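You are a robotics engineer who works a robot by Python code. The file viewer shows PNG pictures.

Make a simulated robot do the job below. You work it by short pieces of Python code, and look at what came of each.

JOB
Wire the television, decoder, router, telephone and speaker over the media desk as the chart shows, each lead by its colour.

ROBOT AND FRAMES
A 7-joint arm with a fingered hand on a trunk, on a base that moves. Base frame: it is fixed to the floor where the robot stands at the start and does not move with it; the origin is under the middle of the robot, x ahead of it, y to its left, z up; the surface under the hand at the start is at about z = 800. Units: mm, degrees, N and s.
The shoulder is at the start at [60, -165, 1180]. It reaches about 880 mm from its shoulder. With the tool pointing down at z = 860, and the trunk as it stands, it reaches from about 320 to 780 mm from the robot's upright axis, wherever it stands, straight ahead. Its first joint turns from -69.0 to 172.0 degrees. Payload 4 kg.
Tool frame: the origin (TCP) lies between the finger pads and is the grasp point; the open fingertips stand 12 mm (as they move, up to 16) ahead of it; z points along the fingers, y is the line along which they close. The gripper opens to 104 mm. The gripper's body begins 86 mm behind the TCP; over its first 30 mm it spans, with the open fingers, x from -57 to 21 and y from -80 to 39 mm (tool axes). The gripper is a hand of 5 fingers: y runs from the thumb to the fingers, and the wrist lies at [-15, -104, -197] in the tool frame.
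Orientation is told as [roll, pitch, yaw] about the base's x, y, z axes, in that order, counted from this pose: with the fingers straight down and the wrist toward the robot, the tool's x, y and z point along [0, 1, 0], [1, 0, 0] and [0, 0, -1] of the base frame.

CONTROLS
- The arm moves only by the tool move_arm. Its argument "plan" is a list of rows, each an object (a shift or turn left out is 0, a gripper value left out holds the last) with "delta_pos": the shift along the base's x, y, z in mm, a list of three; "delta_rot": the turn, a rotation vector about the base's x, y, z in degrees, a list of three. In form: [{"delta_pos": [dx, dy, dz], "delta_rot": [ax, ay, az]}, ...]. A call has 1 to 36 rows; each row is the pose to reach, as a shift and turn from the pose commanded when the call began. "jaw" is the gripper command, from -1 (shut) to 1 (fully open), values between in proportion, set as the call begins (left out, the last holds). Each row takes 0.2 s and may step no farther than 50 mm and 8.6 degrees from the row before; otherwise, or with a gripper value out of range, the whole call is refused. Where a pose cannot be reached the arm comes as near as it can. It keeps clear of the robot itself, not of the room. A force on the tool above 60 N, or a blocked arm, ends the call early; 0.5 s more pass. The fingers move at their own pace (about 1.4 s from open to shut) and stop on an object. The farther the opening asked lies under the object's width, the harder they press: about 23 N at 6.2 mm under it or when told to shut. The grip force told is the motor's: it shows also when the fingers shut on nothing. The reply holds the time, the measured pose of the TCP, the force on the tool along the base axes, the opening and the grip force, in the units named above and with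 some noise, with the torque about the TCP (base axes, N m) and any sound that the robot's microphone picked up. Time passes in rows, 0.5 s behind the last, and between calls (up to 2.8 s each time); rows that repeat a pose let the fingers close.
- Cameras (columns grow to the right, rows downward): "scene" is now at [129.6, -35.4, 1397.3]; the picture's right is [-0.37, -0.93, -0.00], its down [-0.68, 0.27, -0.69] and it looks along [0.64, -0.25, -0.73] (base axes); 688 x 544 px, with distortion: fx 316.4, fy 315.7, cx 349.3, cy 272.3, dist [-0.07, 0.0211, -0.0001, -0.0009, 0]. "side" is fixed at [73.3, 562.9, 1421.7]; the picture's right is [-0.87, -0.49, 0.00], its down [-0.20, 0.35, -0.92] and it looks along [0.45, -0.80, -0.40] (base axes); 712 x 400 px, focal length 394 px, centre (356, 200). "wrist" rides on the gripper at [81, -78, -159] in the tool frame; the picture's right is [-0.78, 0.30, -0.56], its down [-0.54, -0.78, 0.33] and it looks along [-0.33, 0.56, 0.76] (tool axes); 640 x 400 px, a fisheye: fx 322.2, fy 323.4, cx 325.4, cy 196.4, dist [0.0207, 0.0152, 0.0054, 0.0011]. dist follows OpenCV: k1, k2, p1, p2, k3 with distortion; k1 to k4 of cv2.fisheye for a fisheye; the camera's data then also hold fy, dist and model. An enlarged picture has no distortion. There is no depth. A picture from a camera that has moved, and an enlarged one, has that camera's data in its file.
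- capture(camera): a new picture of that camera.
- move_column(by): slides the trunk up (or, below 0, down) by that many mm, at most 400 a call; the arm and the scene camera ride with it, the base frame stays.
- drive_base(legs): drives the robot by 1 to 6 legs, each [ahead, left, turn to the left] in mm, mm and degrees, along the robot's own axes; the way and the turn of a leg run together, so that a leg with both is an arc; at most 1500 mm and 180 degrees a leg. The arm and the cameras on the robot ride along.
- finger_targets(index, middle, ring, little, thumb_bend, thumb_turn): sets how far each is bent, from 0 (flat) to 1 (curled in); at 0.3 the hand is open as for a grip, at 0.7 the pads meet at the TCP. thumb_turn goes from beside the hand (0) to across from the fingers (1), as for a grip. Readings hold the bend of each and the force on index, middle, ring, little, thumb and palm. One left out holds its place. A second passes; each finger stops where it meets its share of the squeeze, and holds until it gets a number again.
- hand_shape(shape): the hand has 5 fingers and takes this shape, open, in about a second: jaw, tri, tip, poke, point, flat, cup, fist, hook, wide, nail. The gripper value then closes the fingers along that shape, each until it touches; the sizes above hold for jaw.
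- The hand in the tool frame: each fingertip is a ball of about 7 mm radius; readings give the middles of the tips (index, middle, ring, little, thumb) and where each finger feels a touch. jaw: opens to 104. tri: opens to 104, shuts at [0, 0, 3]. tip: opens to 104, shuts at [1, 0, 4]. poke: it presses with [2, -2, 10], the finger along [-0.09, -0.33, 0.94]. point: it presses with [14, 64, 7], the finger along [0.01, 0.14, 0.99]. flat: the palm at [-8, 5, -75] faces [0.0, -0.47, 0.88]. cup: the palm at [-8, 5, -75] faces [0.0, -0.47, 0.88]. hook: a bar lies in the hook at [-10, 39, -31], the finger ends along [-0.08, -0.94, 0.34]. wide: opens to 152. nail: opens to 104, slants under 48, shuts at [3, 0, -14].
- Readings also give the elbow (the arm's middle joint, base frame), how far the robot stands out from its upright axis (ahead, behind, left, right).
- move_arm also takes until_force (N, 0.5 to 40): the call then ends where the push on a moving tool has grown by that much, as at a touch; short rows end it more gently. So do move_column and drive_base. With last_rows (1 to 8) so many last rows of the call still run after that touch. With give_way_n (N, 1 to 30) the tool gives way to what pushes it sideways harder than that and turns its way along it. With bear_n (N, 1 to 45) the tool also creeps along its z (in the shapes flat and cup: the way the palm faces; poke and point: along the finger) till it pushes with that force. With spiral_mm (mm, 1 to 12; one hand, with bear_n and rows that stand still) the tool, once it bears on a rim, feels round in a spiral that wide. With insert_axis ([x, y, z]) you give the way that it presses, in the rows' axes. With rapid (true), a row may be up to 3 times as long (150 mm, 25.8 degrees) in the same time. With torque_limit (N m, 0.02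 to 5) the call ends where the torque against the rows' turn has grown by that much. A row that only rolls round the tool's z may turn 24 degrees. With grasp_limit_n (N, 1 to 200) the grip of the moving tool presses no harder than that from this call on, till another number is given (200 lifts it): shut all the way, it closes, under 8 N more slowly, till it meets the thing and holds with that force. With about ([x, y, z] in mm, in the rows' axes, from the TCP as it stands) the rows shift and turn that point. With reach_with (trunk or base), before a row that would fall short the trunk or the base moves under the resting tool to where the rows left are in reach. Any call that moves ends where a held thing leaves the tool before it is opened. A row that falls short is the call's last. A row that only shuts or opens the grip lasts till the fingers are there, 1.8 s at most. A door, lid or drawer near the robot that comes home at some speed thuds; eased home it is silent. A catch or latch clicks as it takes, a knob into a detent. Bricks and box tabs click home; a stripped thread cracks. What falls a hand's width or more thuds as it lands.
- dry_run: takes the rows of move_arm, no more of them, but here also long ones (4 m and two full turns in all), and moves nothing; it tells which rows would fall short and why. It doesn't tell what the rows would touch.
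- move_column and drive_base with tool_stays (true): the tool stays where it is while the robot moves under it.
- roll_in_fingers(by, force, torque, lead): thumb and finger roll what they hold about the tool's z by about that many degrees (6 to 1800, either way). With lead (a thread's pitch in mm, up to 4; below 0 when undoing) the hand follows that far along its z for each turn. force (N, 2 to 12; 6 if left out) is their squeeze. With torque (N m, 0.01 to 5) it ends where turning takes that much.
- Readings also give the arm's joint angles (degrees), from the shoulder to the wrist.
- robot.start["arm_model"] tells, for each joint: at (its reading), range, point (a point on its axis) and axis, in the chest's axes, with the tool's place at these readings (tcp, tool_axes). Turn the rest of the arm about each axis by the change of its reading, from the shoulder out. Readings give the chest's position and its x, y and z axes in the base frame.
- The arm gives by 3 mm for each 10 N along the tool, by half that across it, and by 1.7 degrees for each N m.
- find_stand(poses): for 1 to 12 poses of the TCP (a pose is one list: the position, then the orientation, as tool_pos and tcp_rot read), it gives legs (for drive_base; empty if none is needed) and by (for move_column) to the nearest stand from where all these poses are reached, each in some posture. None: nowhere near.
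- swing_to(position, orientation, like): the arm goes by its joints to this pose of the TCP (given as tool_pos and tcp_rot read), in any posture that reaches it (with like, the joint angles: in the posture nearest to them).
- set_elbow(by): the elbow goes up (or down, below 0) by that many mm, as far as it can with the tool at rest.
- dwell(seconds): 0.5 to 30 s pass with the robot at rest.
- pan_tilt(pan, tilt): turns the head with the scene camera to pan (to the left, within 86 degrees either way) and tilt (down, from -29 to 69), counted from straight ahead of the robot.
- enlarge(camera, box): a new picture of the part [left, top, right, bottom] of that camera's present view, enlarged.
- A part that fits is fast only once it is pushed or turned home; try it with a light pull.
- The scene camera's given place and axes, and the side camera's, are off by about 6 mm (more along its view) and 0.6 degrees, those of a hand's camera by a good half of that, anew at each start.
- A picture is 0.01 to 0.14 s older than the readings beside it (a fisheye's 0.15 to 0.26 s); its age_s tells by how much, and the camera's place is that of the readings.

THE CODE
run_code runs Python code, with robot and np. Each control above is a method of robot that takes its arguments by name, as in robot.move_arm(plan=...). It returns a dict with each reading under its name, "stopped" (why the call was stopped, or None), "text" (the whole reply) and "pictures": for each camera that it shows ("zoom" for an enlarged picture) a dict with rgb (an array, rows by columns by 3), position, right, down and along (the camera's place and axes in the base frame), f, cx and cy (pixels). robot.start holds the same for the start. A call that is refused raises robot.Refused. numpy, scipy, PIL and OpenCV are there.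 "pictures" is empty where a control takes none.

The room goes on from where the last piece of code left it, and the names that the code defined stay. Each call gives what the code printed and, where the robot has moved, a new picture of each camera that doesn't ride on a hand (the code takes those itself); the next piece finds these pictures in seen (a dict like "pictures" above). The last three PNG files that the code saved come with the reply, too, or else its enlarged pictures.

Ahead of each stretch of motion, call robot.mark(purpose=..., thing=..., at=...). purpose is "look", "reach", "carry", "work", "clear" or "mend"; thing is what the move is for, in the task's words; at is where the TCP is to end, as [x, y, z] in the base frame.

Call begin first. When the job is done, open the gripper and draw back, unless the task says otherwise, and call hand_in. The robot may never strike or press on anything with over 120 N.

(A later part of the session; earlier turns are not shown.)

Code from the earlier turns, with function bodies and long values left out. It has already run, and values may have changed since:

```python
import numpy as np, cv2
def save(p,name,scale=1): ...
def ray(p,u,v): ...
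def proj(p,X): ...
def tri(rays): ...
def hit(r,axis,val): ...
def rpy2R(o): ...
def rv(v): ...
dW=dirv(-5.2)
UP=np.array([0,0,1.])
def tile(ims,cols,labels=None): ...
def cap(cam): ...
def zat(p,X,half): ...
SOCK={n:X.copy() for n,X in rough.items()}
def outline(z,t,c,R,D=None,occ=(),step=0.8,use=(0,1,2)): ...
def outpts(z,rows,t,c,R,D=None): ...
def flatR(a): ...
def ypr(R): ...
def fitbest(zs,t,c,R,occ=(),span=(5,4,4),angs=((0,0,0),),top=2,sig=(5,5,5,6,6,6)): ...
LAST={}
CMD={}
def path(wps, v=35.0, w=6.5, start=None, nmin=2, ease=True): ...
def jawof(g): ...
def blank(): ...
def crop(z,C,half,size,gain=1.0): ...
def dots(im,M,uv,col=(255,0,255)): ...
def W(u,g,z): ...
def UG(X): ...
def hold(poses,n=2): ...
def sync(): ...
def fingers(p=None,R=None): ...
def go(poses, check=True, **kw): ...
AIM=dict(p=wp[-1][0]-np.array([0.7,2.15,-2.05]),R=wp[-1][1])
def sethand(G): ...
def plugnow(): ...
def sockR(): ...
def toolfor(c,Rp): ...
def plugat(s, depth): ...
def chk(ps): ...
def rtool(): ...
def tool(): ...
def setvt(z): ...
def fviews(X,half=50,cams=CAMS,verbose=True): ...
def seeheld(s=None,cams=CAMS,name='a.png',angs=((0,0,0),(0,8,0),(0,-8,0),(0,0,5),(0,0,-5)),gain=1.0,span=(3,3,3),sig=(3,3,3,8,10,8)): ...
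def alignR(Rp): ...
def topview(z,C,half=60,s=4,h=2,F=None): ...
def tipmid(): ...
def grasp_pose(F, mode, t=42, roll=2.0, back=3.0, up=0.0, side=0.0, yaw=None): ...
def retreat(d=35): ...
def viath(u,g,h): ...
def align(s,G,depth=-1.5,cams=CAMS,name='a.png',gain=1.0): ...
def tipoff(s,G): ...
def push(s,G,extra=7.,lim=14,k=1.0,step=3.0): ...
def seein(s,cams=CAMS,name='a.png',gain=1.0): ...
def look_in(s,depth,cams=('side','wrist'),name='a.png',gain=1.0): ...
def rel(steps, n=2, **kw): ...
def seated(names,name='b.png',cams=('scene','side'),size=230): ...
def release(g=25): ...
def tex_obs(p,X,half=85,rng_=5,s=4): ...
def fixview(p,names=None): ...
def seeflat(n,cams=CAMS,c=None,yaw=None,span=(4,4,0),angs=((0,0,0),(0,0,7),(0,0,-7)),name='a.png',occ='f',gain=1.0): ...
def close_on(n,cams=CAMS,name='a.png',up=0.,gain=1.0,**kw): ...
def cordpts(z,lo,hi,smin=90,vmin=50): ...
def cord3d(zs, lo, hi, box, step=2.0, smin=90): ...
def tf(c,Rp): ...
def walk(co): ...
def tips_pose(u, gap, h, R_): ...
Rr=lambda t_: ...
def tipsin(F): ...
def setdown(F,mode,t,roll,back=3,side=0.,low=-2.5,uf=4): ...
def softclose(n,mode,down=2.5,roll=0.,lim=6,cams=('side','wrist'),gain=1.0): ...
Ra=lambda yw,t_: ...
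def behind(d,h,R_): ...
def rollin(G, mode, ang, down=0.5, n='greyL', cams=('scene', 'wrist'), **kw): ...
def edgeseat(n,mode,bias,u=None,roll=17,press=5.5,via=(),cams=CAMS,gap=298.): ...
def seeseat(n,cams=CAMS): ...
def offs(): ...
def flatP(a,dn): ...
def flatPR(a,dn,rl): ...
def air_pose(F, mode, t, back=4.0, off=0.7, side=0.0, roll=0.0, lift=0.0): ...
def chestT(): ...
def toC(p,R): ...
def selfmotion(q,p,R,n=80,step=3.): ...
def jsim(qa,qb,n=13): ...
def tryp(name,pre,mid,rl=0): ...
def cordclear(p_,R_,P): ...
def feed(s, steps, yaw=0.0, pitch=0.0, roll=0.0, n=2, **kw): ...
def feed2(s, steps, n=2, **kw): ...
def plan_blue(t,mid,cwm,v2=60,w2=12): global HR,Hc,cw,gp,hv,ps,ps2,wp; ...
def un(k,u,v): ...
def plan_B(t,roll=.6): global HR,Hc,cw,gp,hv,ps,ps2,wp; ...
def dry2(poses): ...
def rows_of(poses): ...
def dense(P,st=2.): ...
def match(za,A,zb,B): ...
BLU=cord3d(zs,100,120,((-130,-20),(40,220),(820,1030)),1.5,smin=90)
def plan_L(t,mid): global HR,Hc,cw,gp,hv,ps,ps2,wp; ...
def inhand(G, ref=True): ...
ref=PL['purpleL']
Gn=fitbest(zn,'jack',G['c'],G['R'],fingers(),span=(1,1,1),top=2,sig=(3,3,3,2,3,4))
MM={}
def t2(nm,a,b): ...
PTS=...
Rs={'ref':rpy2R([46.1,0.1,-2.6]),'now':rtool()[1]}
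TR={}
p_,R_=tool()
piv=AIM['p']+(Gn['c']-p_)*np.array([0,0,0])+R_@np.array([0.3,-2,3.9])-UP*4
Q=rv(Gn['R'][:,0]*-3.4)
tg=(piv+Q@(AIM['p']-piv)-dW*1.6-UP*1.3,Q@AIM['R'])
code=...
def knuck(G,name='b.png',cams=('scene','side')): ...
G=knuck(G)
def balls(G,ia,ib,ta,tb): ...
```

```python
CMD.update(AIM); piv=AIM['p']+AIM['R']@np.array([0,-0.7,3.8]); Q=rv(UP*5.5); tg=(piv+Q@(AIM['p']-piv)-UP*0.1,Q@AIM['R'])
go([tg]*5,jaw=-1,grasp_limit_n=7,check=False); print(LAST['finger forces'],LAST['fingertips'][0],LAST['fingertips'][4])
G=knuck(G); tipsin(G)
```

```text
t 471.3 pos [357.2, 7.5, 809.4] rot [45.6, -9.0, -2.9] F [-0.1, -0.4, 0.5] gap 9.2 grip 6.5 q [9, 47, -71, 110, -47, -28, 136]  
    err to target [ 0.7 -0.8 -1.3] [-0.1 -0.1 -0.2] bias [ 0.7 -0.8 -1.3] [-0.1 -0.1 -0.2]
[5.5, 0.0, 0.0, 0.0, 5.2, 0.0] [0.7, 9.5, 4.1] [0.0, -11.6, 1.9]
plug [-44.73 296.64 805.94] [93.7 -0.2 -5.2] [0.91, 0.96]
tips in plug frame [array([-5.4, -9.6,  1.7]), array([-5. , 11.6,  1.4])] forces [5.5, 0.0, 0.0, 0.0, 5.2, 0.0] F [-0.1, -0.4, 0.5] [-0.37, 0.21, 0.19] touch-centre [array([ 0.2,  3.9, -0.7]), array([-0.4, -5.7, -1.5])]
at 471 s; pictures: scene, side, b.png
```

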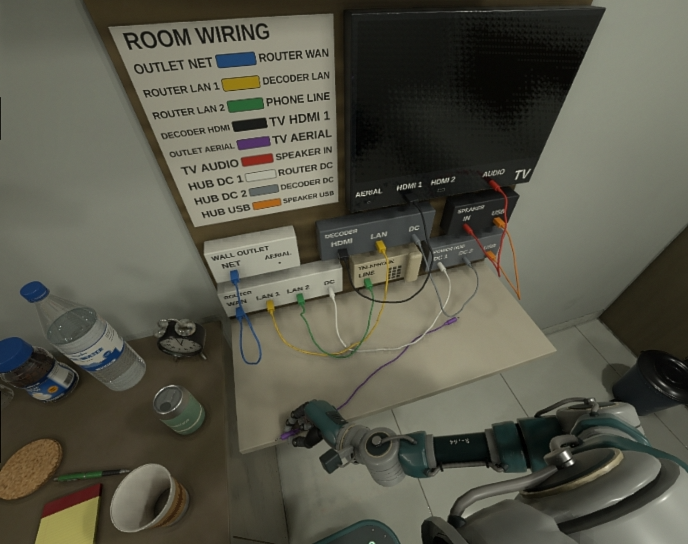

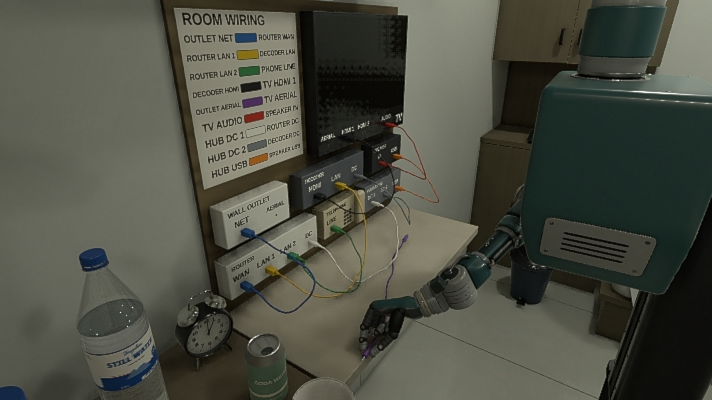

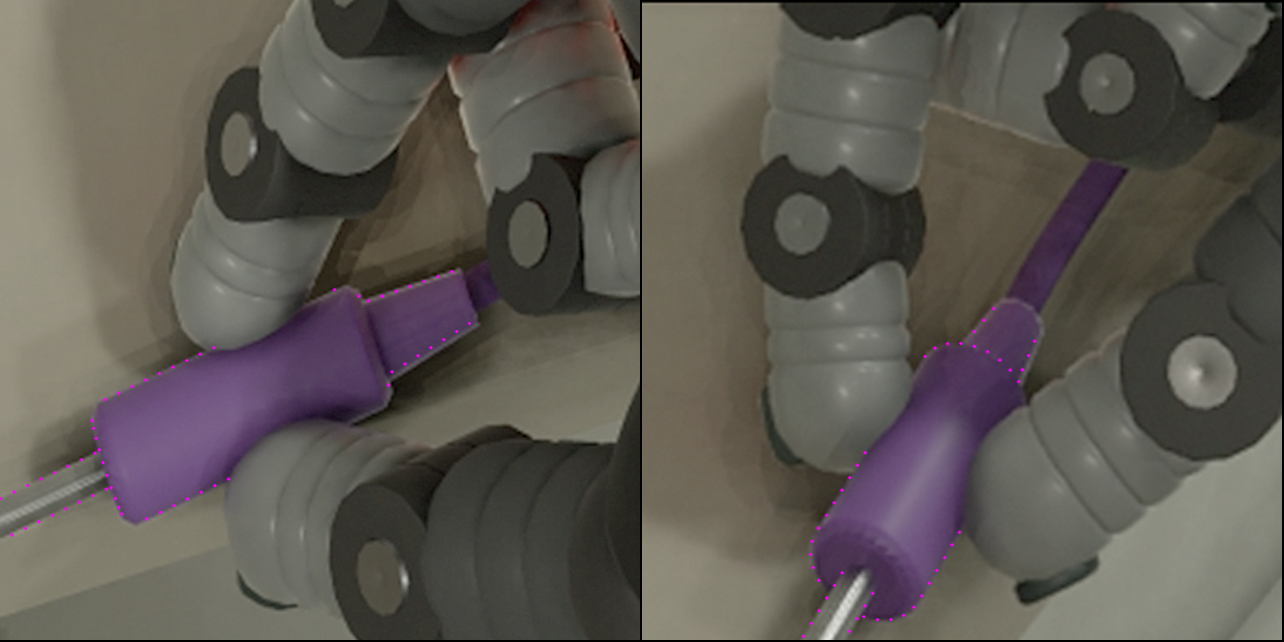

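```python
balls(G,(238,284),(840,402),(310,503),(1050,497))
sethand(G); offs(); c_,Rp=plugnow()
cw=[toolfor(c_+UP*10+dW*4,Rp),toolfor(W(-25,265,860),flatPR(84,0,-2)),toolfor(W(12,170,975),flatR(42)),toolfor(plugat('OAER',-30),flatR(-1)),toolfor(plugat('OAER',-9),sockR())]
sync(); ps=path(cw,v=30,w=7); chk(ps); print(min(cordclear(a_,b_,BLU)[0] for a_,b_ in ps))
robot.mark(purpose='carry',thing='purple lead, plug to outlet AERIAL',at=cw[-1][0].round().tolist())
r=go(hold(ps,2)); print(LAST['finger forces']); G=seeheld('OAER',angs=((0,0,0),(0,8,0),(0,-8,0),(0,0,6),(0,0,-6))); sethand(G); offs(); tipsin(G)
```

```text
index [ -3.2 -10.    2.9] thumb [-3.5 12.3  0.2] e 0.16 0.41 line above axis 1.64
axis beyond nominal pinch 0.94 along 4.8 tip distance 21.2
rows 17 min clearance (40.8, 'outlet') desk 18.1
51.9
t 475.2 pos [601.9, -65.2, 1018.9] rot [44.9, -3.8, -101.2] F [-0.1, 0.0, 0.2] gap 9.1 grip 6.7 q [34, -3, -41, 88, -44, -116, 131]  
    err to target [-1.5  1.4  1.1] [0.1 0.3 0.1] bias [-0.8  0.7 -0.1] [ 0.   0.4 -0.1]
[5.2, 0.1, 0.0, 0.0, 4.9, 0.1]
    scene 3 [-0.04  0.01  0.05 -0.01 -0.01 -0.  ];    side 53 [ 0.14 -0.08  0.34  0.    0.01  0.  ];    wrist 22 [ 1.32  1.41 -1.41 -0.02  0.06  0.15]; seen-read [-1.2  1.4 -2.2] seen-aim [-2.1  2.  -2.3]
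plug [  14.6   40.3 1012.4] moved in hand [-0.3 -0.3 -0.8] [ 0.  -4.2  2. ] q [0.57, 1.0] sd [0.43 0.65 1.06 0.01 1.6  1.02]
tip to socket (right, gap, up) [-3.17e+00  1.24e+01  1.00e-02] yaw,pitch,roll [ 1.9  4.  -0.2]
axis beyond nominal pinch 2.12 along 4.3 tip distance 21.2
tips in plug frame [array([-5.2, -9.1,  2.9]), array([-4.1, 12.1,  2.5])] forces [5.2, 0.1, 0.0, 0.0, 4.9, 0.1] F [-0.1, 0.0, 0.2] [0.01, 0.11, -0.41] touch-centre [array([ 0.1,  5.1, -1.1]), array([-0.7, -5.6, -1.8])]
at 475 s; pictures: scene, side, a.png
```

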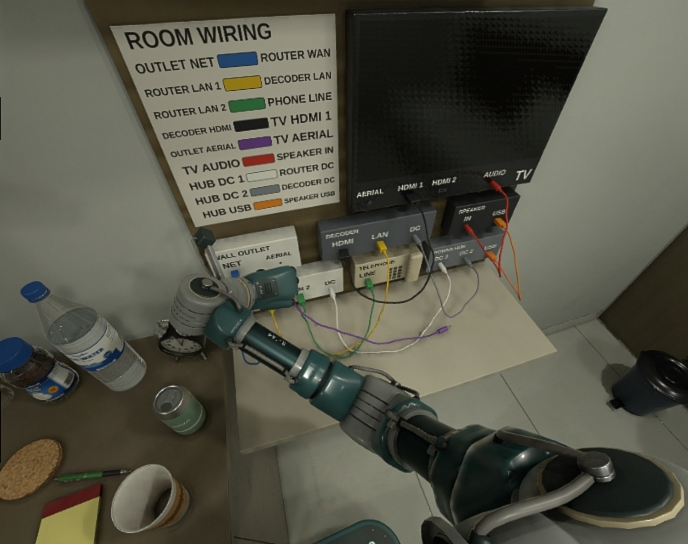

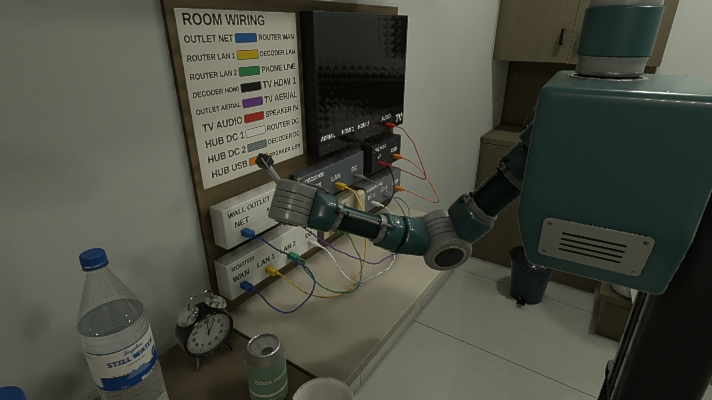

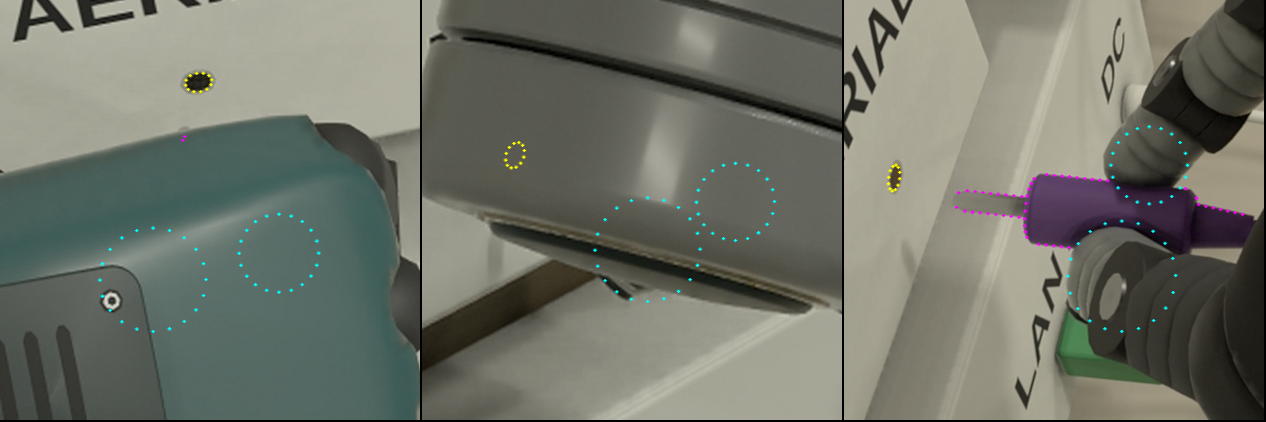

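```python
code='''
def pinviews(G,s,cams=('scene','wrist'),half=13,name='b.png'):
    tip=G['c']+G['R'][:,0]*27.9; C=(tip+SOCK[s])/2; zn=fviews(C,22,cams,False); ims=[]
    for k,z in enumerate(zn):
        im,M=crop(z,C,half,640,0.9); MM['now',k]=(z,M); g=im.astype(np.float32); g=np.clip((g-np.median(g))*2+128,0,255).astype(np.uint8)
        dots(g,M,proj(z,np.array([tip,SOCK[s]])),(255,0,0)); ims.append(g); print(z['cam'],(proj(z,np.array([tip,SOCK[s]]))@M[:,:2].T+M[:,2]+[642*k,0]).round(0).tolist())
    save(tile(ims,2),name); return zn
'''
open('lib33.py','w').write(code); exec(code)
zn=pinviews(G,'OAER')
```

```text
scene [[303.0, 433.0], [337.0, 208.0]]
wrist [[1094.0, 368.0], [833.0, 274.0]]
at 475 s; pictures: b.png
```

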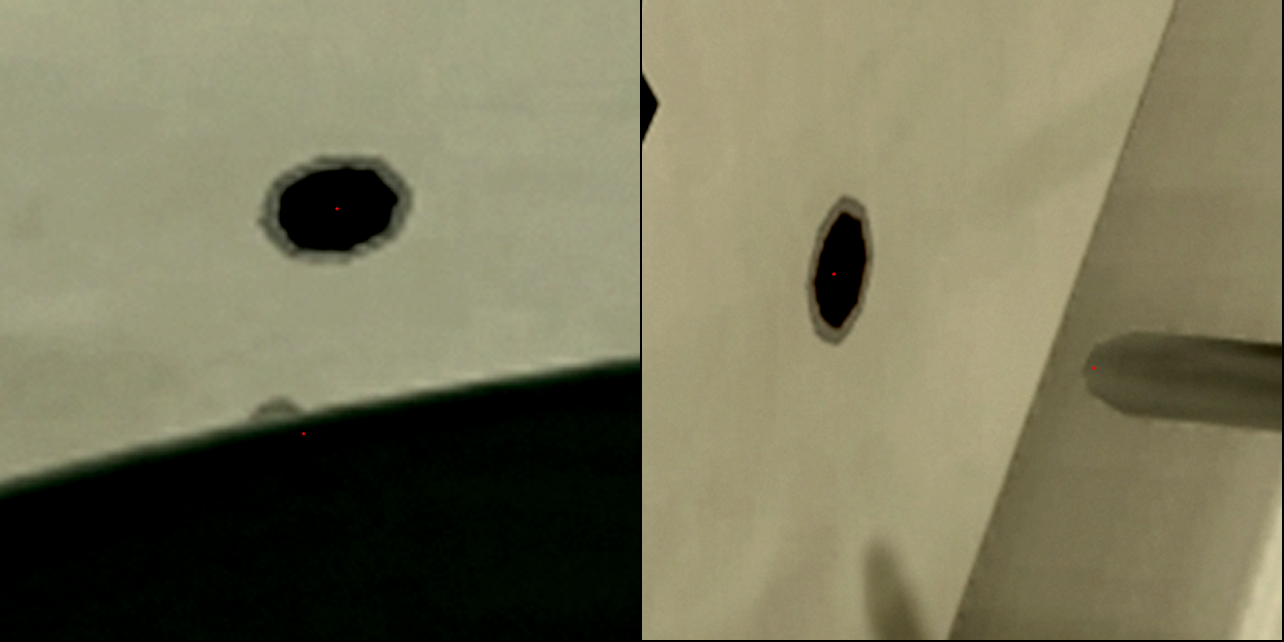

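```python
X,e=t2('now',(278,413),(1087,372)); print((UG(X)-UG(SOCK['OAER'])).round(2),e)
code='''
def refit_tip(G,X,z):
    # slide the plug along the hand camera's view so that its tip is at X, keep the pinch point's depth between prior and that
    tip=G['c']+G['R'][:,0]*27.9; d=X-tip; H=dict(G); back=G['c']-G['R'][:,0]*4.5+d*REFK; a=X-back; a/=np.linalg.norm(a)
    ax=np.cross(G['R'][:,0],a); H['R']=rv(ax/np.linalg.norm(ax)*np.degrees(np.arcsin(np.linalg.norm(ax))))@G['R']; H['c']=X-a*27.9
    print('tip shift',d.round(2),'ypr',ypr(sockR().T@H['R']).round(1)); return H
REFK=0.6
'''
open('lib34.py','w').write(code); exec(code)
H=refit_tip(G,X,zn[1]); sethand(H); offs()
Rs_=alignR(H['R']); tg=toolfor(plugat('OAER',-2.5),Rs_)
robot.mark(purpose='work',thing='purple lead, plug into outlet AERIAL',at=toolfor(plugat('OAER',14),Rs_)[0].round().tolist())
sync(); go(hold(path([tg],v=5,w=2.5),1))
G=seeheld('OAER',cams=('scene','wrist'),angs=((0,0,0),),span=(1,1,1),sig=(1,1,1,1,1.5,1.5)); zn=pinviews(G,'OAER',half=9)
```

```text
[-4.08 12.74  1.45] [0.18745402914387327, 0.18745402914390802]
tip shift [-0.21  0.93  1.44] ypr [ 2.5  5.  -0.2]
axis beyond nominal pinch 1.20 along 4.1 tip distance 21.2
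t 476.4 pos [614.0, -70.2, 1018.5] rot [40.1, -4.4, -103.4] F [0.3, 0.4, -0.3] gap 8.7 grip 6.8 q [36, -7, -35, 82, -46, -115, 127]  
    err to target [ 3.2 -3.   0.2] [ 0.2 -0.2  0.1] bias [ 1.1 -1.  -2.1] [ 0.   0.2 -0.1]
    scene 41 [ 0.04  0.02  0.27 -0.    0.   -0.01];    wrist 13 [ 0.4   1.33 -1.63  0.01 -0.04 -0.07]; seen-read [-1.7  1.9 -0.5] seen-aim [-0.6  0.9 -2.6]
plug [  18.1   28.6 1013.6] moved in hand [ 0.3 -0.3 -0.4] [ 0.  -0.9 -1.6] q [0.93] sd [0.23 0.47 0.77 0.01 0.95 0.6 ]
tip to socket (right, gap, up) [ 2.01  0.61 -0.02] yaw,pitch,roll [-1.6  1.3 -0.1]
scene [[357.0, 321.0], [283.0, 319.0]]
wrist [[983.0, 291.0], [941.0, 349.0]]
at 477 s; pictures: scene, side, a.png, b.png
```

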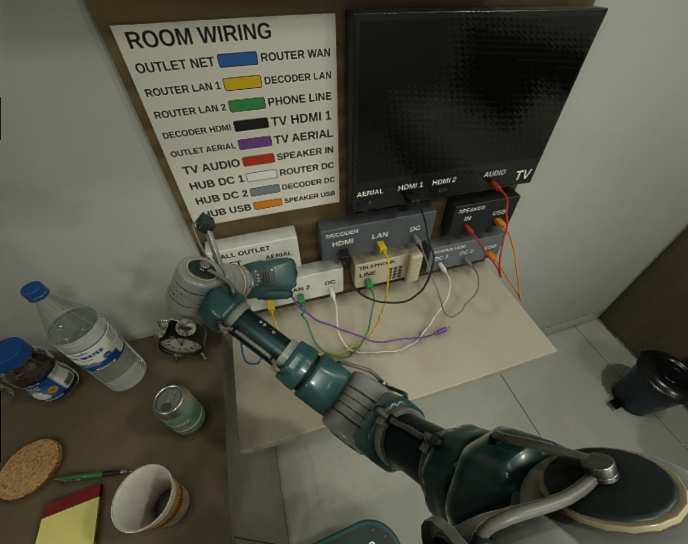

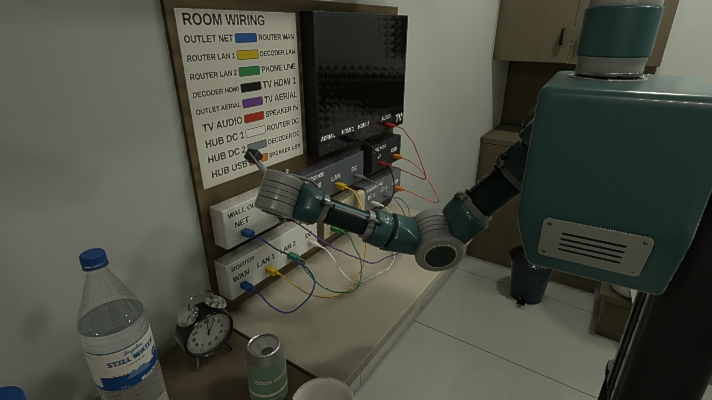

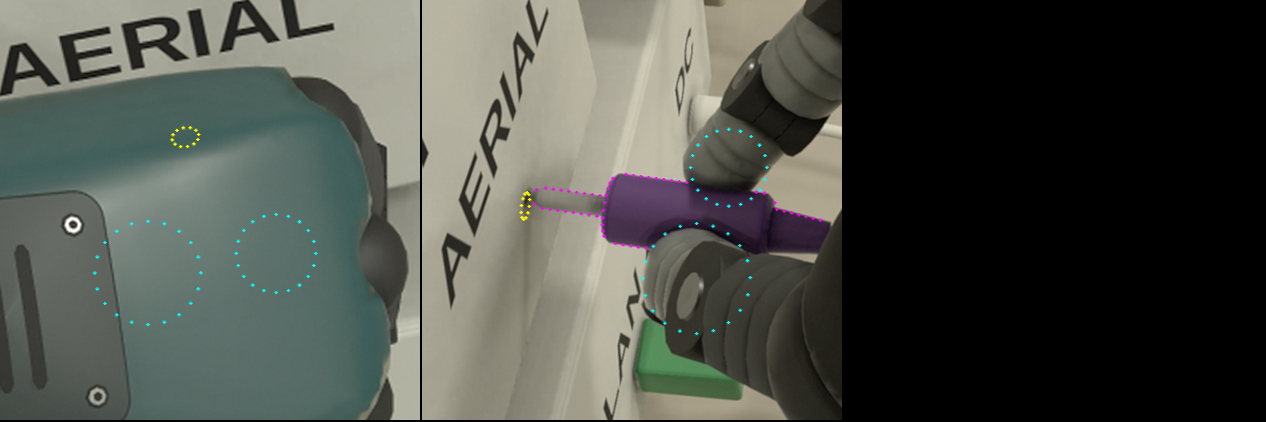

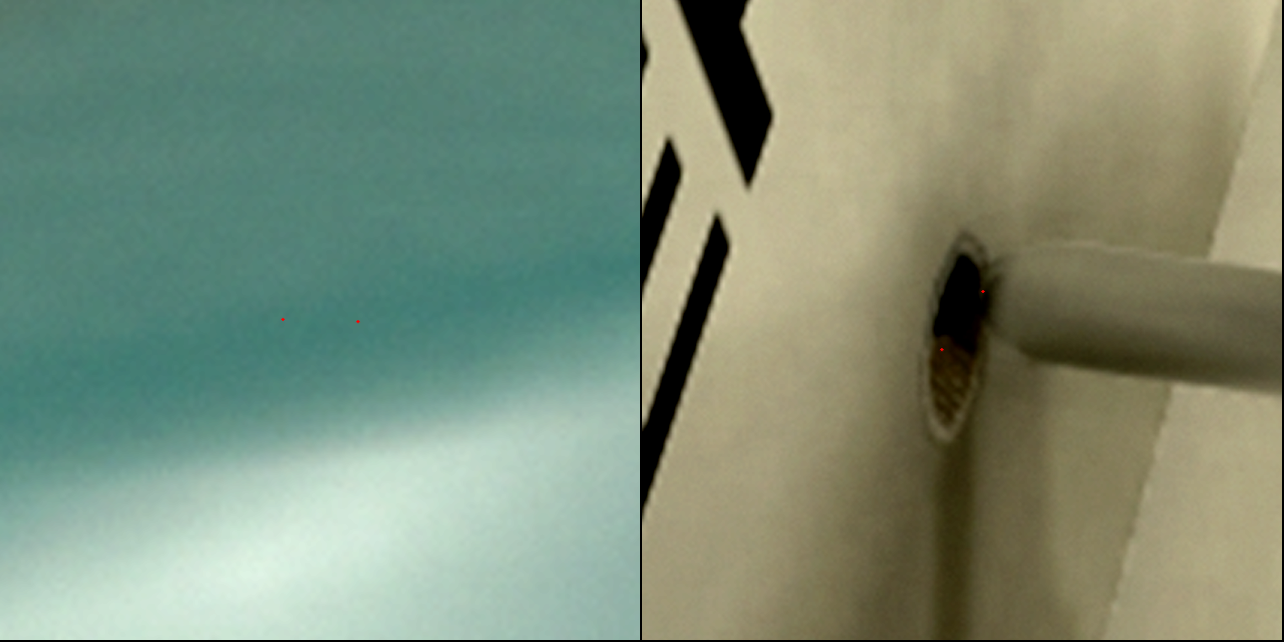

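```python
def tiprel(s,hole,tip,k,depth_from):
    # tip relative to the socket from one picture: hole pixel on the wall plane, tip at the depth that the held pose gives
    z,M=MM['now',k]; f=lambda p:ray(z,(p[0]-642*k-M[0,2])/M[0,0],(p[1]-M[1,2])/M[1,1])
    o,d=f(hole); Xh=o+d*((SOCK[s]-o)@d); o,d=f(tip); Xt=o+d*((depth_from-o)@d)
    print('view (right,gap,up)',(UG(o+d)-UG(o)).round(2),'hole seen-model',(UG(Xh)-UG(SOCK[s])).round(2),'tip',(UG(Xt)-UG(Xh)).round(2)); return UG(Xt)-UG(Xh)
c_,Rp=plugnow(); o=tiprel('OAER',(956,338),(998,298),1,c_+Rp[:,0]*27.9)
r=feed2('OAER',[(-0.3,-o[0]*0.7,-o[2]),(-0.3,-o[0]-0.1,-o[2])],n=1)
G=seeheld('OAER',cams=('wrist',),angs=((0,0,0),),span=(1,1,1),sig=(.5,.5,.5,1,1.5,1.5)); zn=pinviews(G,'OAER',cams=('wrist',),half=9)
```

```text
view (right,gap,up) [ 0.49 -0.28 -0.83] hole seen-model [0.36 0.35 0.09] tip [1.33 0.9  0.15]
t 477.5 pos [614.1, -68.4, 1018.9] rot [40.2, -4.4, -103.4] F [0.0, -0.3, -0.2] gap 8.7 grip 6.7 q [36, -7, -35, 82, -46, -116, 127]  
    err to target [ 1.4 -0.6 -1.6] [ 0.   0.1 -0.1] bias [ 1.4 -0.6 -1.6] [ 0.   0.1 -0.1]
F(in,right,up) [ 0.   0.3 -0.2] [5.3, 0.0, 0.0, 0.0, 4.9, 0.0] [0.7, 9.5, 4.1] [0.6, -11.9, 2.3] T [-0.02, 0.0, 0.0]
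    wrist 14 [ 0.78  0.52 -1.4   0.    0.04  0.01]; seen-read [-2.2  0.8 -0.9] seen-aim [-0.8  0.2 -2.5]
plug [  17.1   29.1 1013.9] moved in hand [ 0.2 -0.1 -0. ] [ 0.  -1.1 -1.7] q [0.91] sd [0.15 0.26 0.41 0.01 1.03 0.62]
tip to socket (right, gap, up) [1.11 1.15 0.36] yaw,pitch,roll [-1.6  1.4 -0. ]
wrist [[345.0, 302.0], [295.0, 338.0]]
at 478 s; pictures: scene, side, a.png, b.png
```

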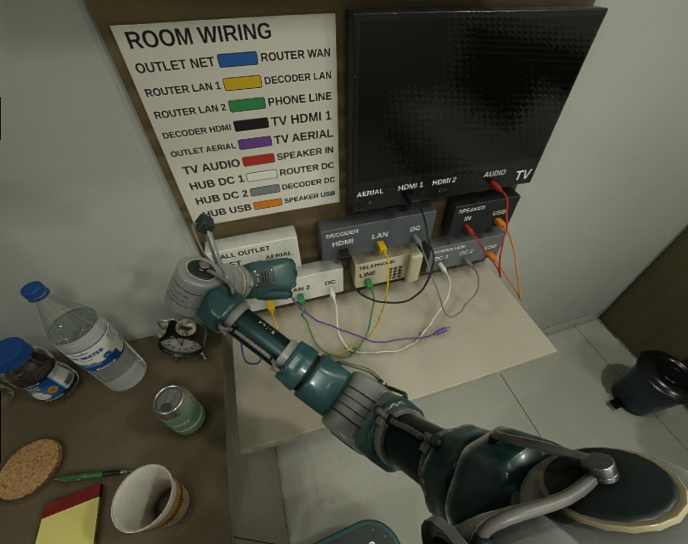

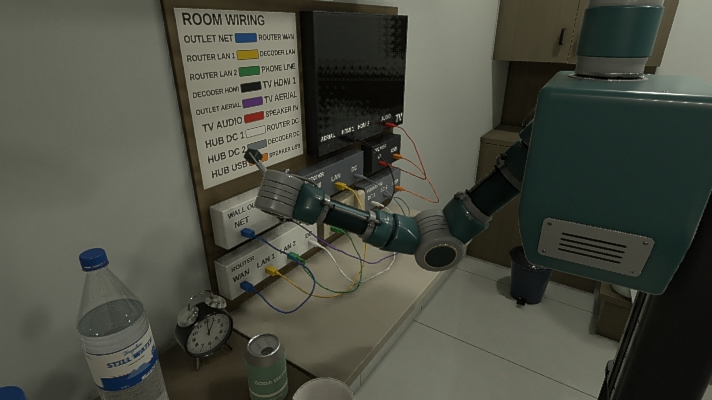

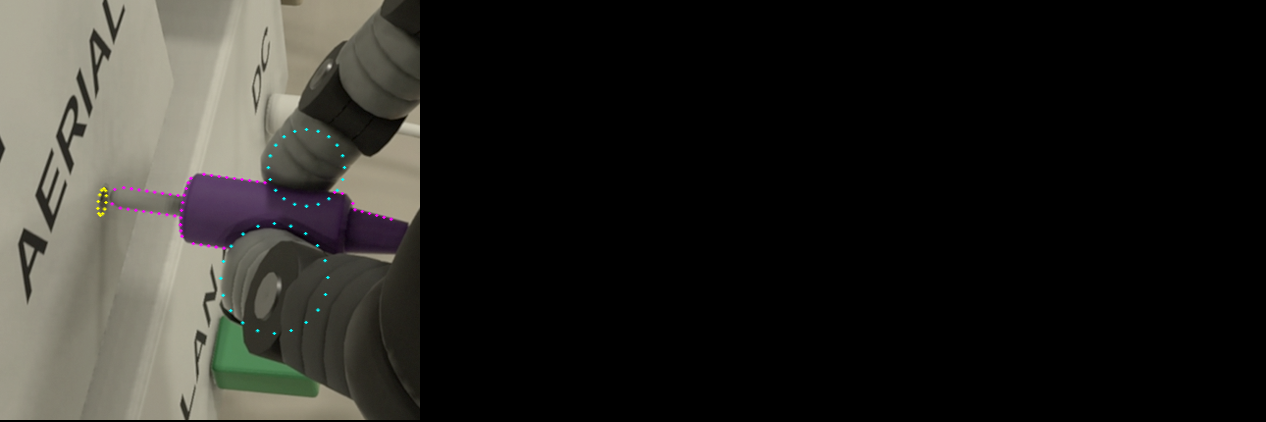

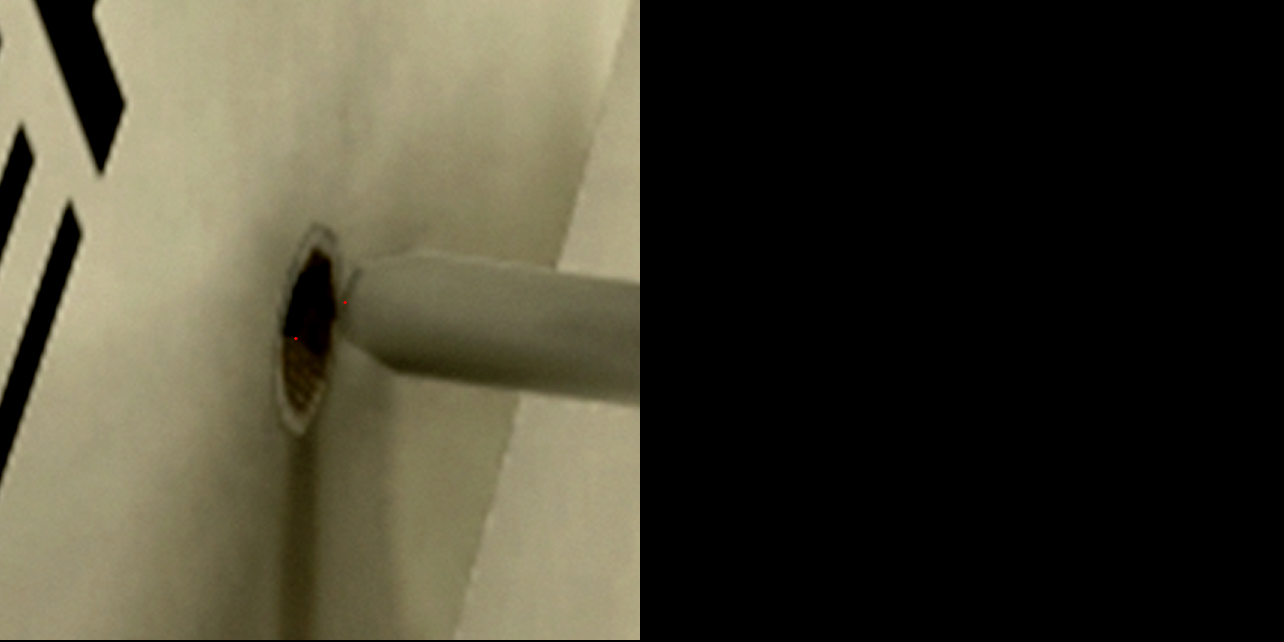

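```python
c_,Rp=plugnow(); o=tiprel('OAER',(308,329),(356,303),0,c_+Rp[:,0]*27.9)
r=feed2('OAER',[(0,-o[0]-.1,-o[2]),(1.2,-o[0]-.1,-o[2],.5),(3,-o[0]-.1,-o[2],1,-.5),(5.5,-o[0],-o[2],1.2,-1)],n=1,until_force=4)
G=seeheld('OAER',cams=('wrist',),angs=((0,0,0),(0,4,0),(0,-4,0)),span=(3,1,1),sig=(2,.5,.5,1,3,3)); zn=pinviews(G,'OAER',cams=('wrist',),half=12)
```

```text
view (right,gap,up) [ 0.49 -0.28 -0.83] hole seen-model [0.31 0.3  0.08] tip [0.82 1.23 0.28]
t 478.7 pos [618.8, -69.7, 1018.8] rot [39.1, -4.7, -102.3] F [-1.6, 0.1, -0.2] gap 8.6 grip 7.2 q [37, -6, -36, 82, -44, -116, 126]  
    err to target [ 0.5 -1.5 -2. ] [-0.1  0.2 -0.3] bias [ 0.5 -1.5 -2. ] [-0.1  0.2 -0.3]
F(in,right,up) [-1.6  0.  -0.2] [5.3, 0.1, 0.1, 0.1, 4.8, 0.0] [0.7, 9.5, 4.1] [0.3, -11.7, 1.1] T [-0.04, 0.0, 0.03]
    wrist 14 [ 0.32  0.28 -1.61  0.03  0.07  0.05]; seen-read [-2.1  2.2 -0.8] seen-aim [-1.6  0.7 -2.8]
plug [  16.5   24.7 1013.8] moved in hand [-0.1 -0.1 -0.1] [ 0.  -3.2 -1.4] q [0.97] sd [0.15 0.26 0.42 0.01 2.32 1.38]
tip to socket (right, gap, up) [-0.21 -3.24  0.72] yaw,pitch,roll [-0.1  2.5 -0. ]
wrist [[277.0, 312.0], [363.0, 328.0]]
at 479 s; pictures: scene, side, a.png, b.png
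```

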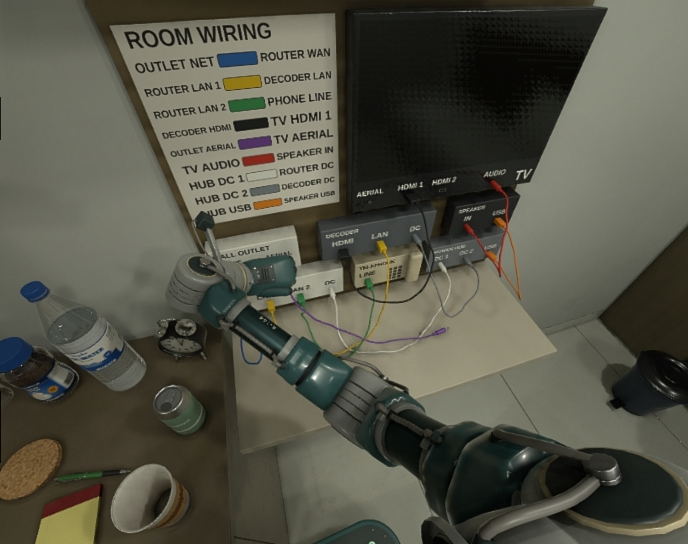

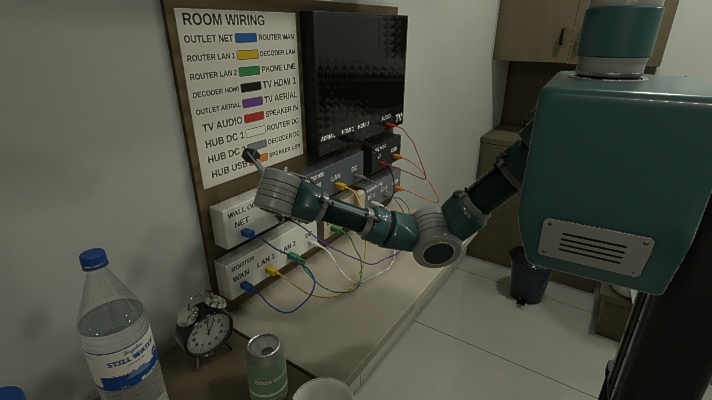

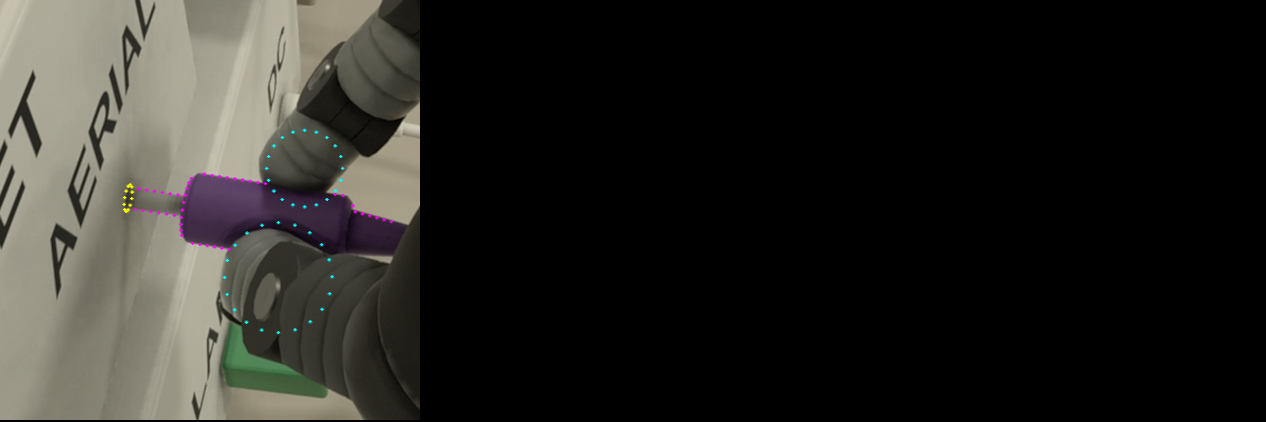

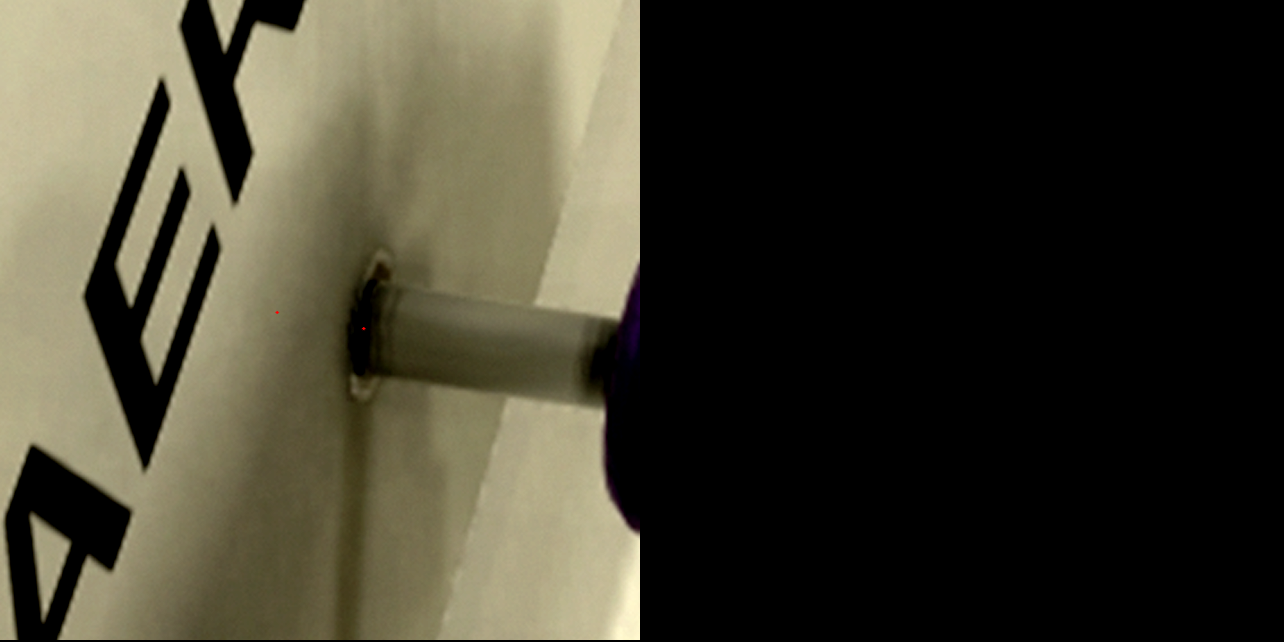

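```python
r=feed2('OAER',[(2,0,0),(4,0,0),(5.2,0,0)],n=1,until_force=5)
G=look_in('OAER',7,cams=('wrist',))
```

```text
t 479.8 pos [622.8, -68.6, 1020.0] rot [39.1, -4.7, -102.3] F [-3.1, -0.2, -0.6] gap 8.6 grip 7.1 q [38, -6, -36, 81, -42, -116, 127]  
    err to target [-0.6  0.  -0.8] [-0.1  0.2 -0.3] bias [-0.6  0.  -0.8] [-0.1  0.2 -0.3]
F(in,right,up) [-3.1  0.5 -0.6] [5.4, 0.0, 0.0, 0.0, 4.8, 0.0] [0.7, 9.5, 4.1] [0.3, -11.7, 1.1] T [0.01, 0.01, 0.02]
    wrist 11 [ 1.03  0.68 -0.98  0.02  0.02 -0.01]; seen-read [-1.4  0.9 -1.7] seen-aim [-2.1  0.9 -2.5]
tip [-0.1 -7.1  0.7] ypr [-1.7 -0.2 -0. ] [0.97] pinch [-3.7  0.4  1.4]
at 480 s; pictures: scene, side, a.png
```

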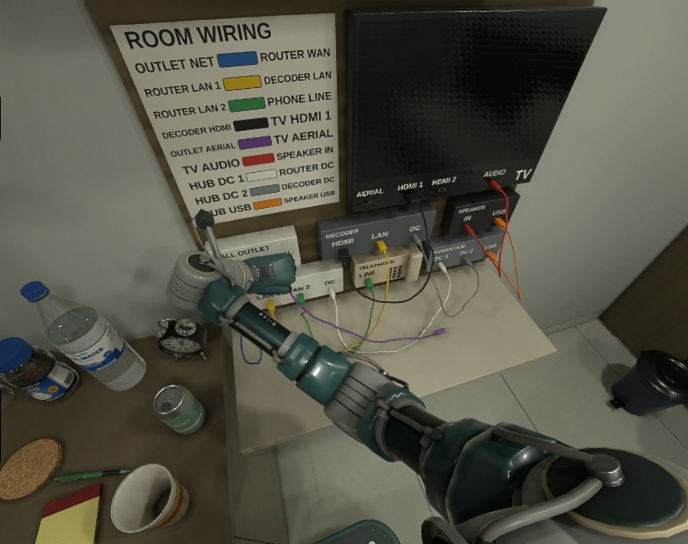

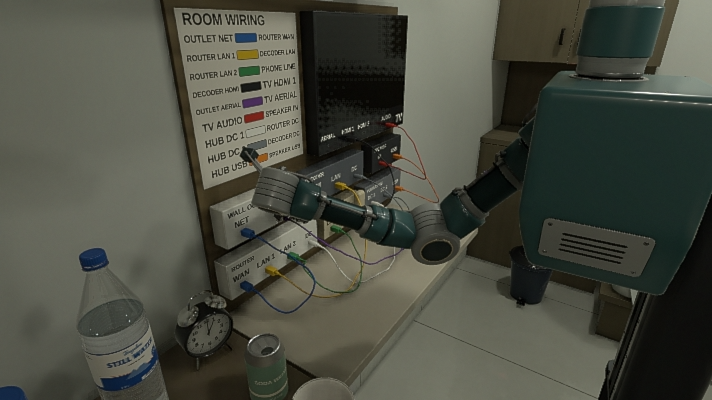

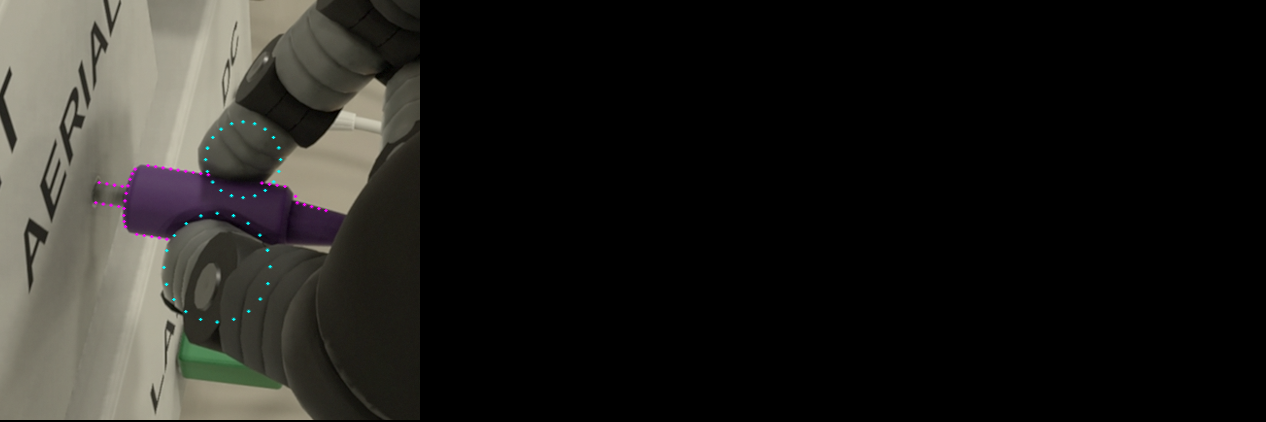

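```python
r=feed2('OAER',[(0,0,0),(1,0,0),(3.5,0,0),(6.5,-.1,0,-.5),(9.5,-.2,0,-1.2),(12,-.3,0,-2)],grasp_limit_n=20)
G=look_in('OAER',13,cams=('wrist',))
```

```text
t 481.6 pos [632.8, -69.4, 1021.5] rot [38.9, -4.6, -104.4] F [-10.0, -0.3, 1.8] gap 6.9 grip 20.4 q [41, -7, -36, 76, -41, -116, 129]  
    heard snap
    err to target [-2.7 -1.   0.7] [ 0.   0.4 -0.4] bias [-2.7 -1.   0.7] [ 0.   0.4 -0.4]
F(in,right,up) [-10.6   0.6   1.6] [17.1, 0.0, 0.0, 0.1, 16.4, 0.0] [1.2, 8.8, 5.0] [-1.8, -9.0, 1.8] T [0.01, 0.03, -0.03]
    wrist 2 [ 0.72  0.71 -0.33 -0.01  0.01 -0.01]; seen-read [-2.3  1.7 -1.7] seen-aim [-5.1  0.7 -1. ]
tip [ -0.3 -14.2   0.6] ypr [ 1.1  3.  -0.1] [1.0] pinch [-1.8  1.4  3.7]
at 482 s; pictures: scene, side, a.png
```

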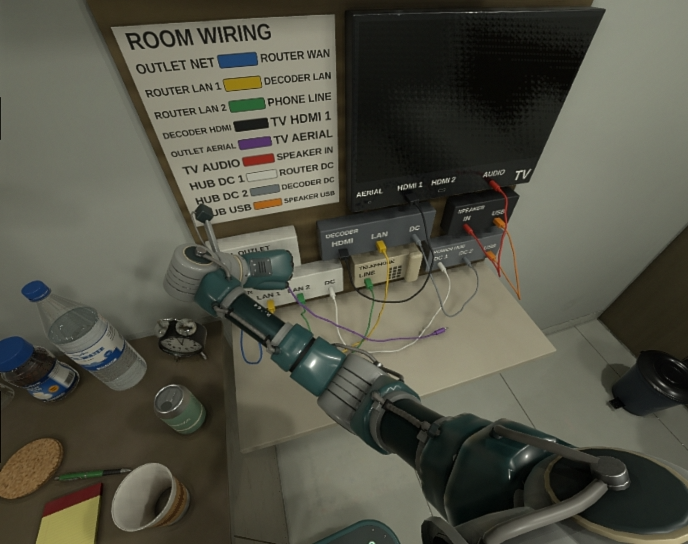

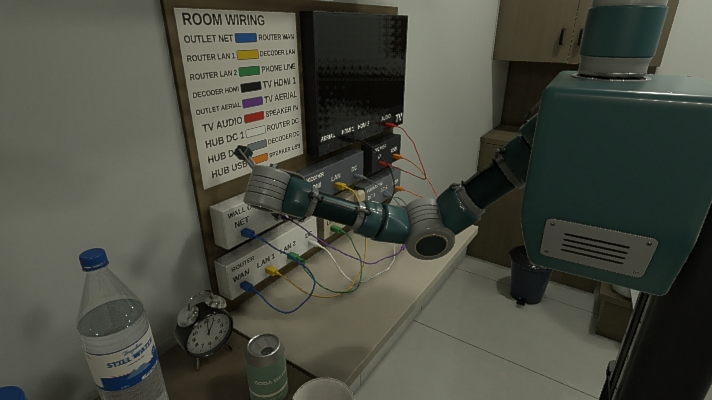

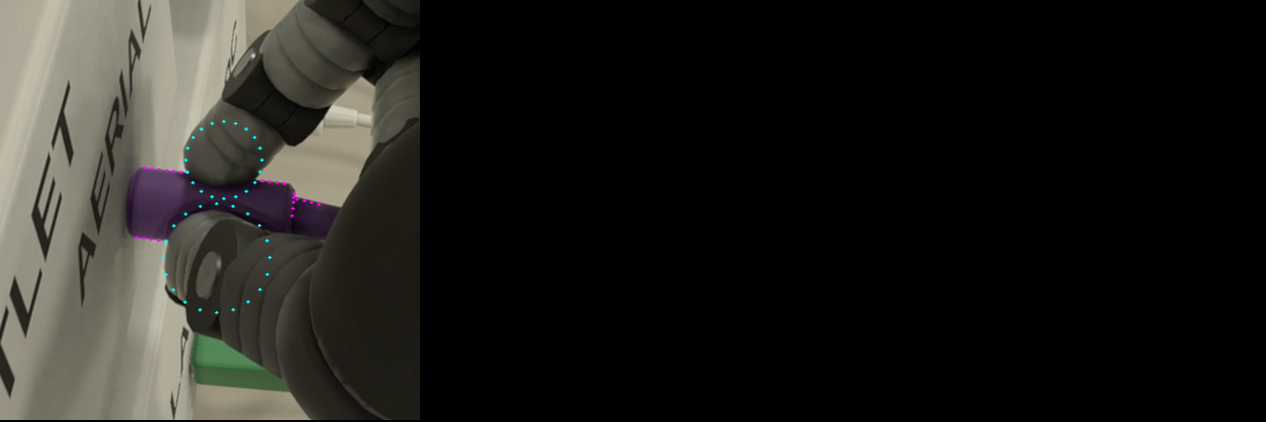

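```python
r=feed2('OAER',[(-4,.2,-.5,.7),(-8,.4,-1,1.5),(-10,.4,-1,2)])
G=look_in('OAER',14,cams=('wrist',))
sc=cap('scene'); sd=cap('side'); C=W(370,150,830)
z1,z2=zat(sc,W(260,140,850),190),zat(sd,W(260,140,850),190); save(tile([z1['rgb'],z2['rgb']],2),'b.png')
X=hit(ray(sc,440,332),2,805.6); print(UG(X))
```

```text
t 482.7 pos [628.7, -69.1, 1018.8] rot [39.3, -4.7, -102.3] F [4.7, -1.2, 0.7] gap 6.3 grip 19.5 q [39, -5, -37, 80, -41, -116, 128]  
    err to target [ 3.2 -0.5 -1. ] [-0.2  0.  -0.3] bias [ 3.2 -0.5 -1. ] [-0.2  0.  -0.3]
F(in,right,up) [4.6 0.1 1.8] [17.6, 0.0, 0.1, 0.1, 16.6, 0.1] [1.2, 8.8, 5.0] [1.6, -10.3, 1.7] T [-0.03, -0.03, 0.07]
    wrist 8 [ 0.36  1.26 -0.27  0.01  0.01 -0.02]; seen-read [-2.1  1.1 -0.3] seen-aim [ 1.2  0.6 -1.3]
tip [ -1.  -13.3   2.2] ypr [-0.   2.8  0. ] [0.8] pinch [-3.4  0.1  1.8]
[378.51361195 158.03742235 805.6       ]
at 483 s; pictures: scene, side, a.png, b.png
```

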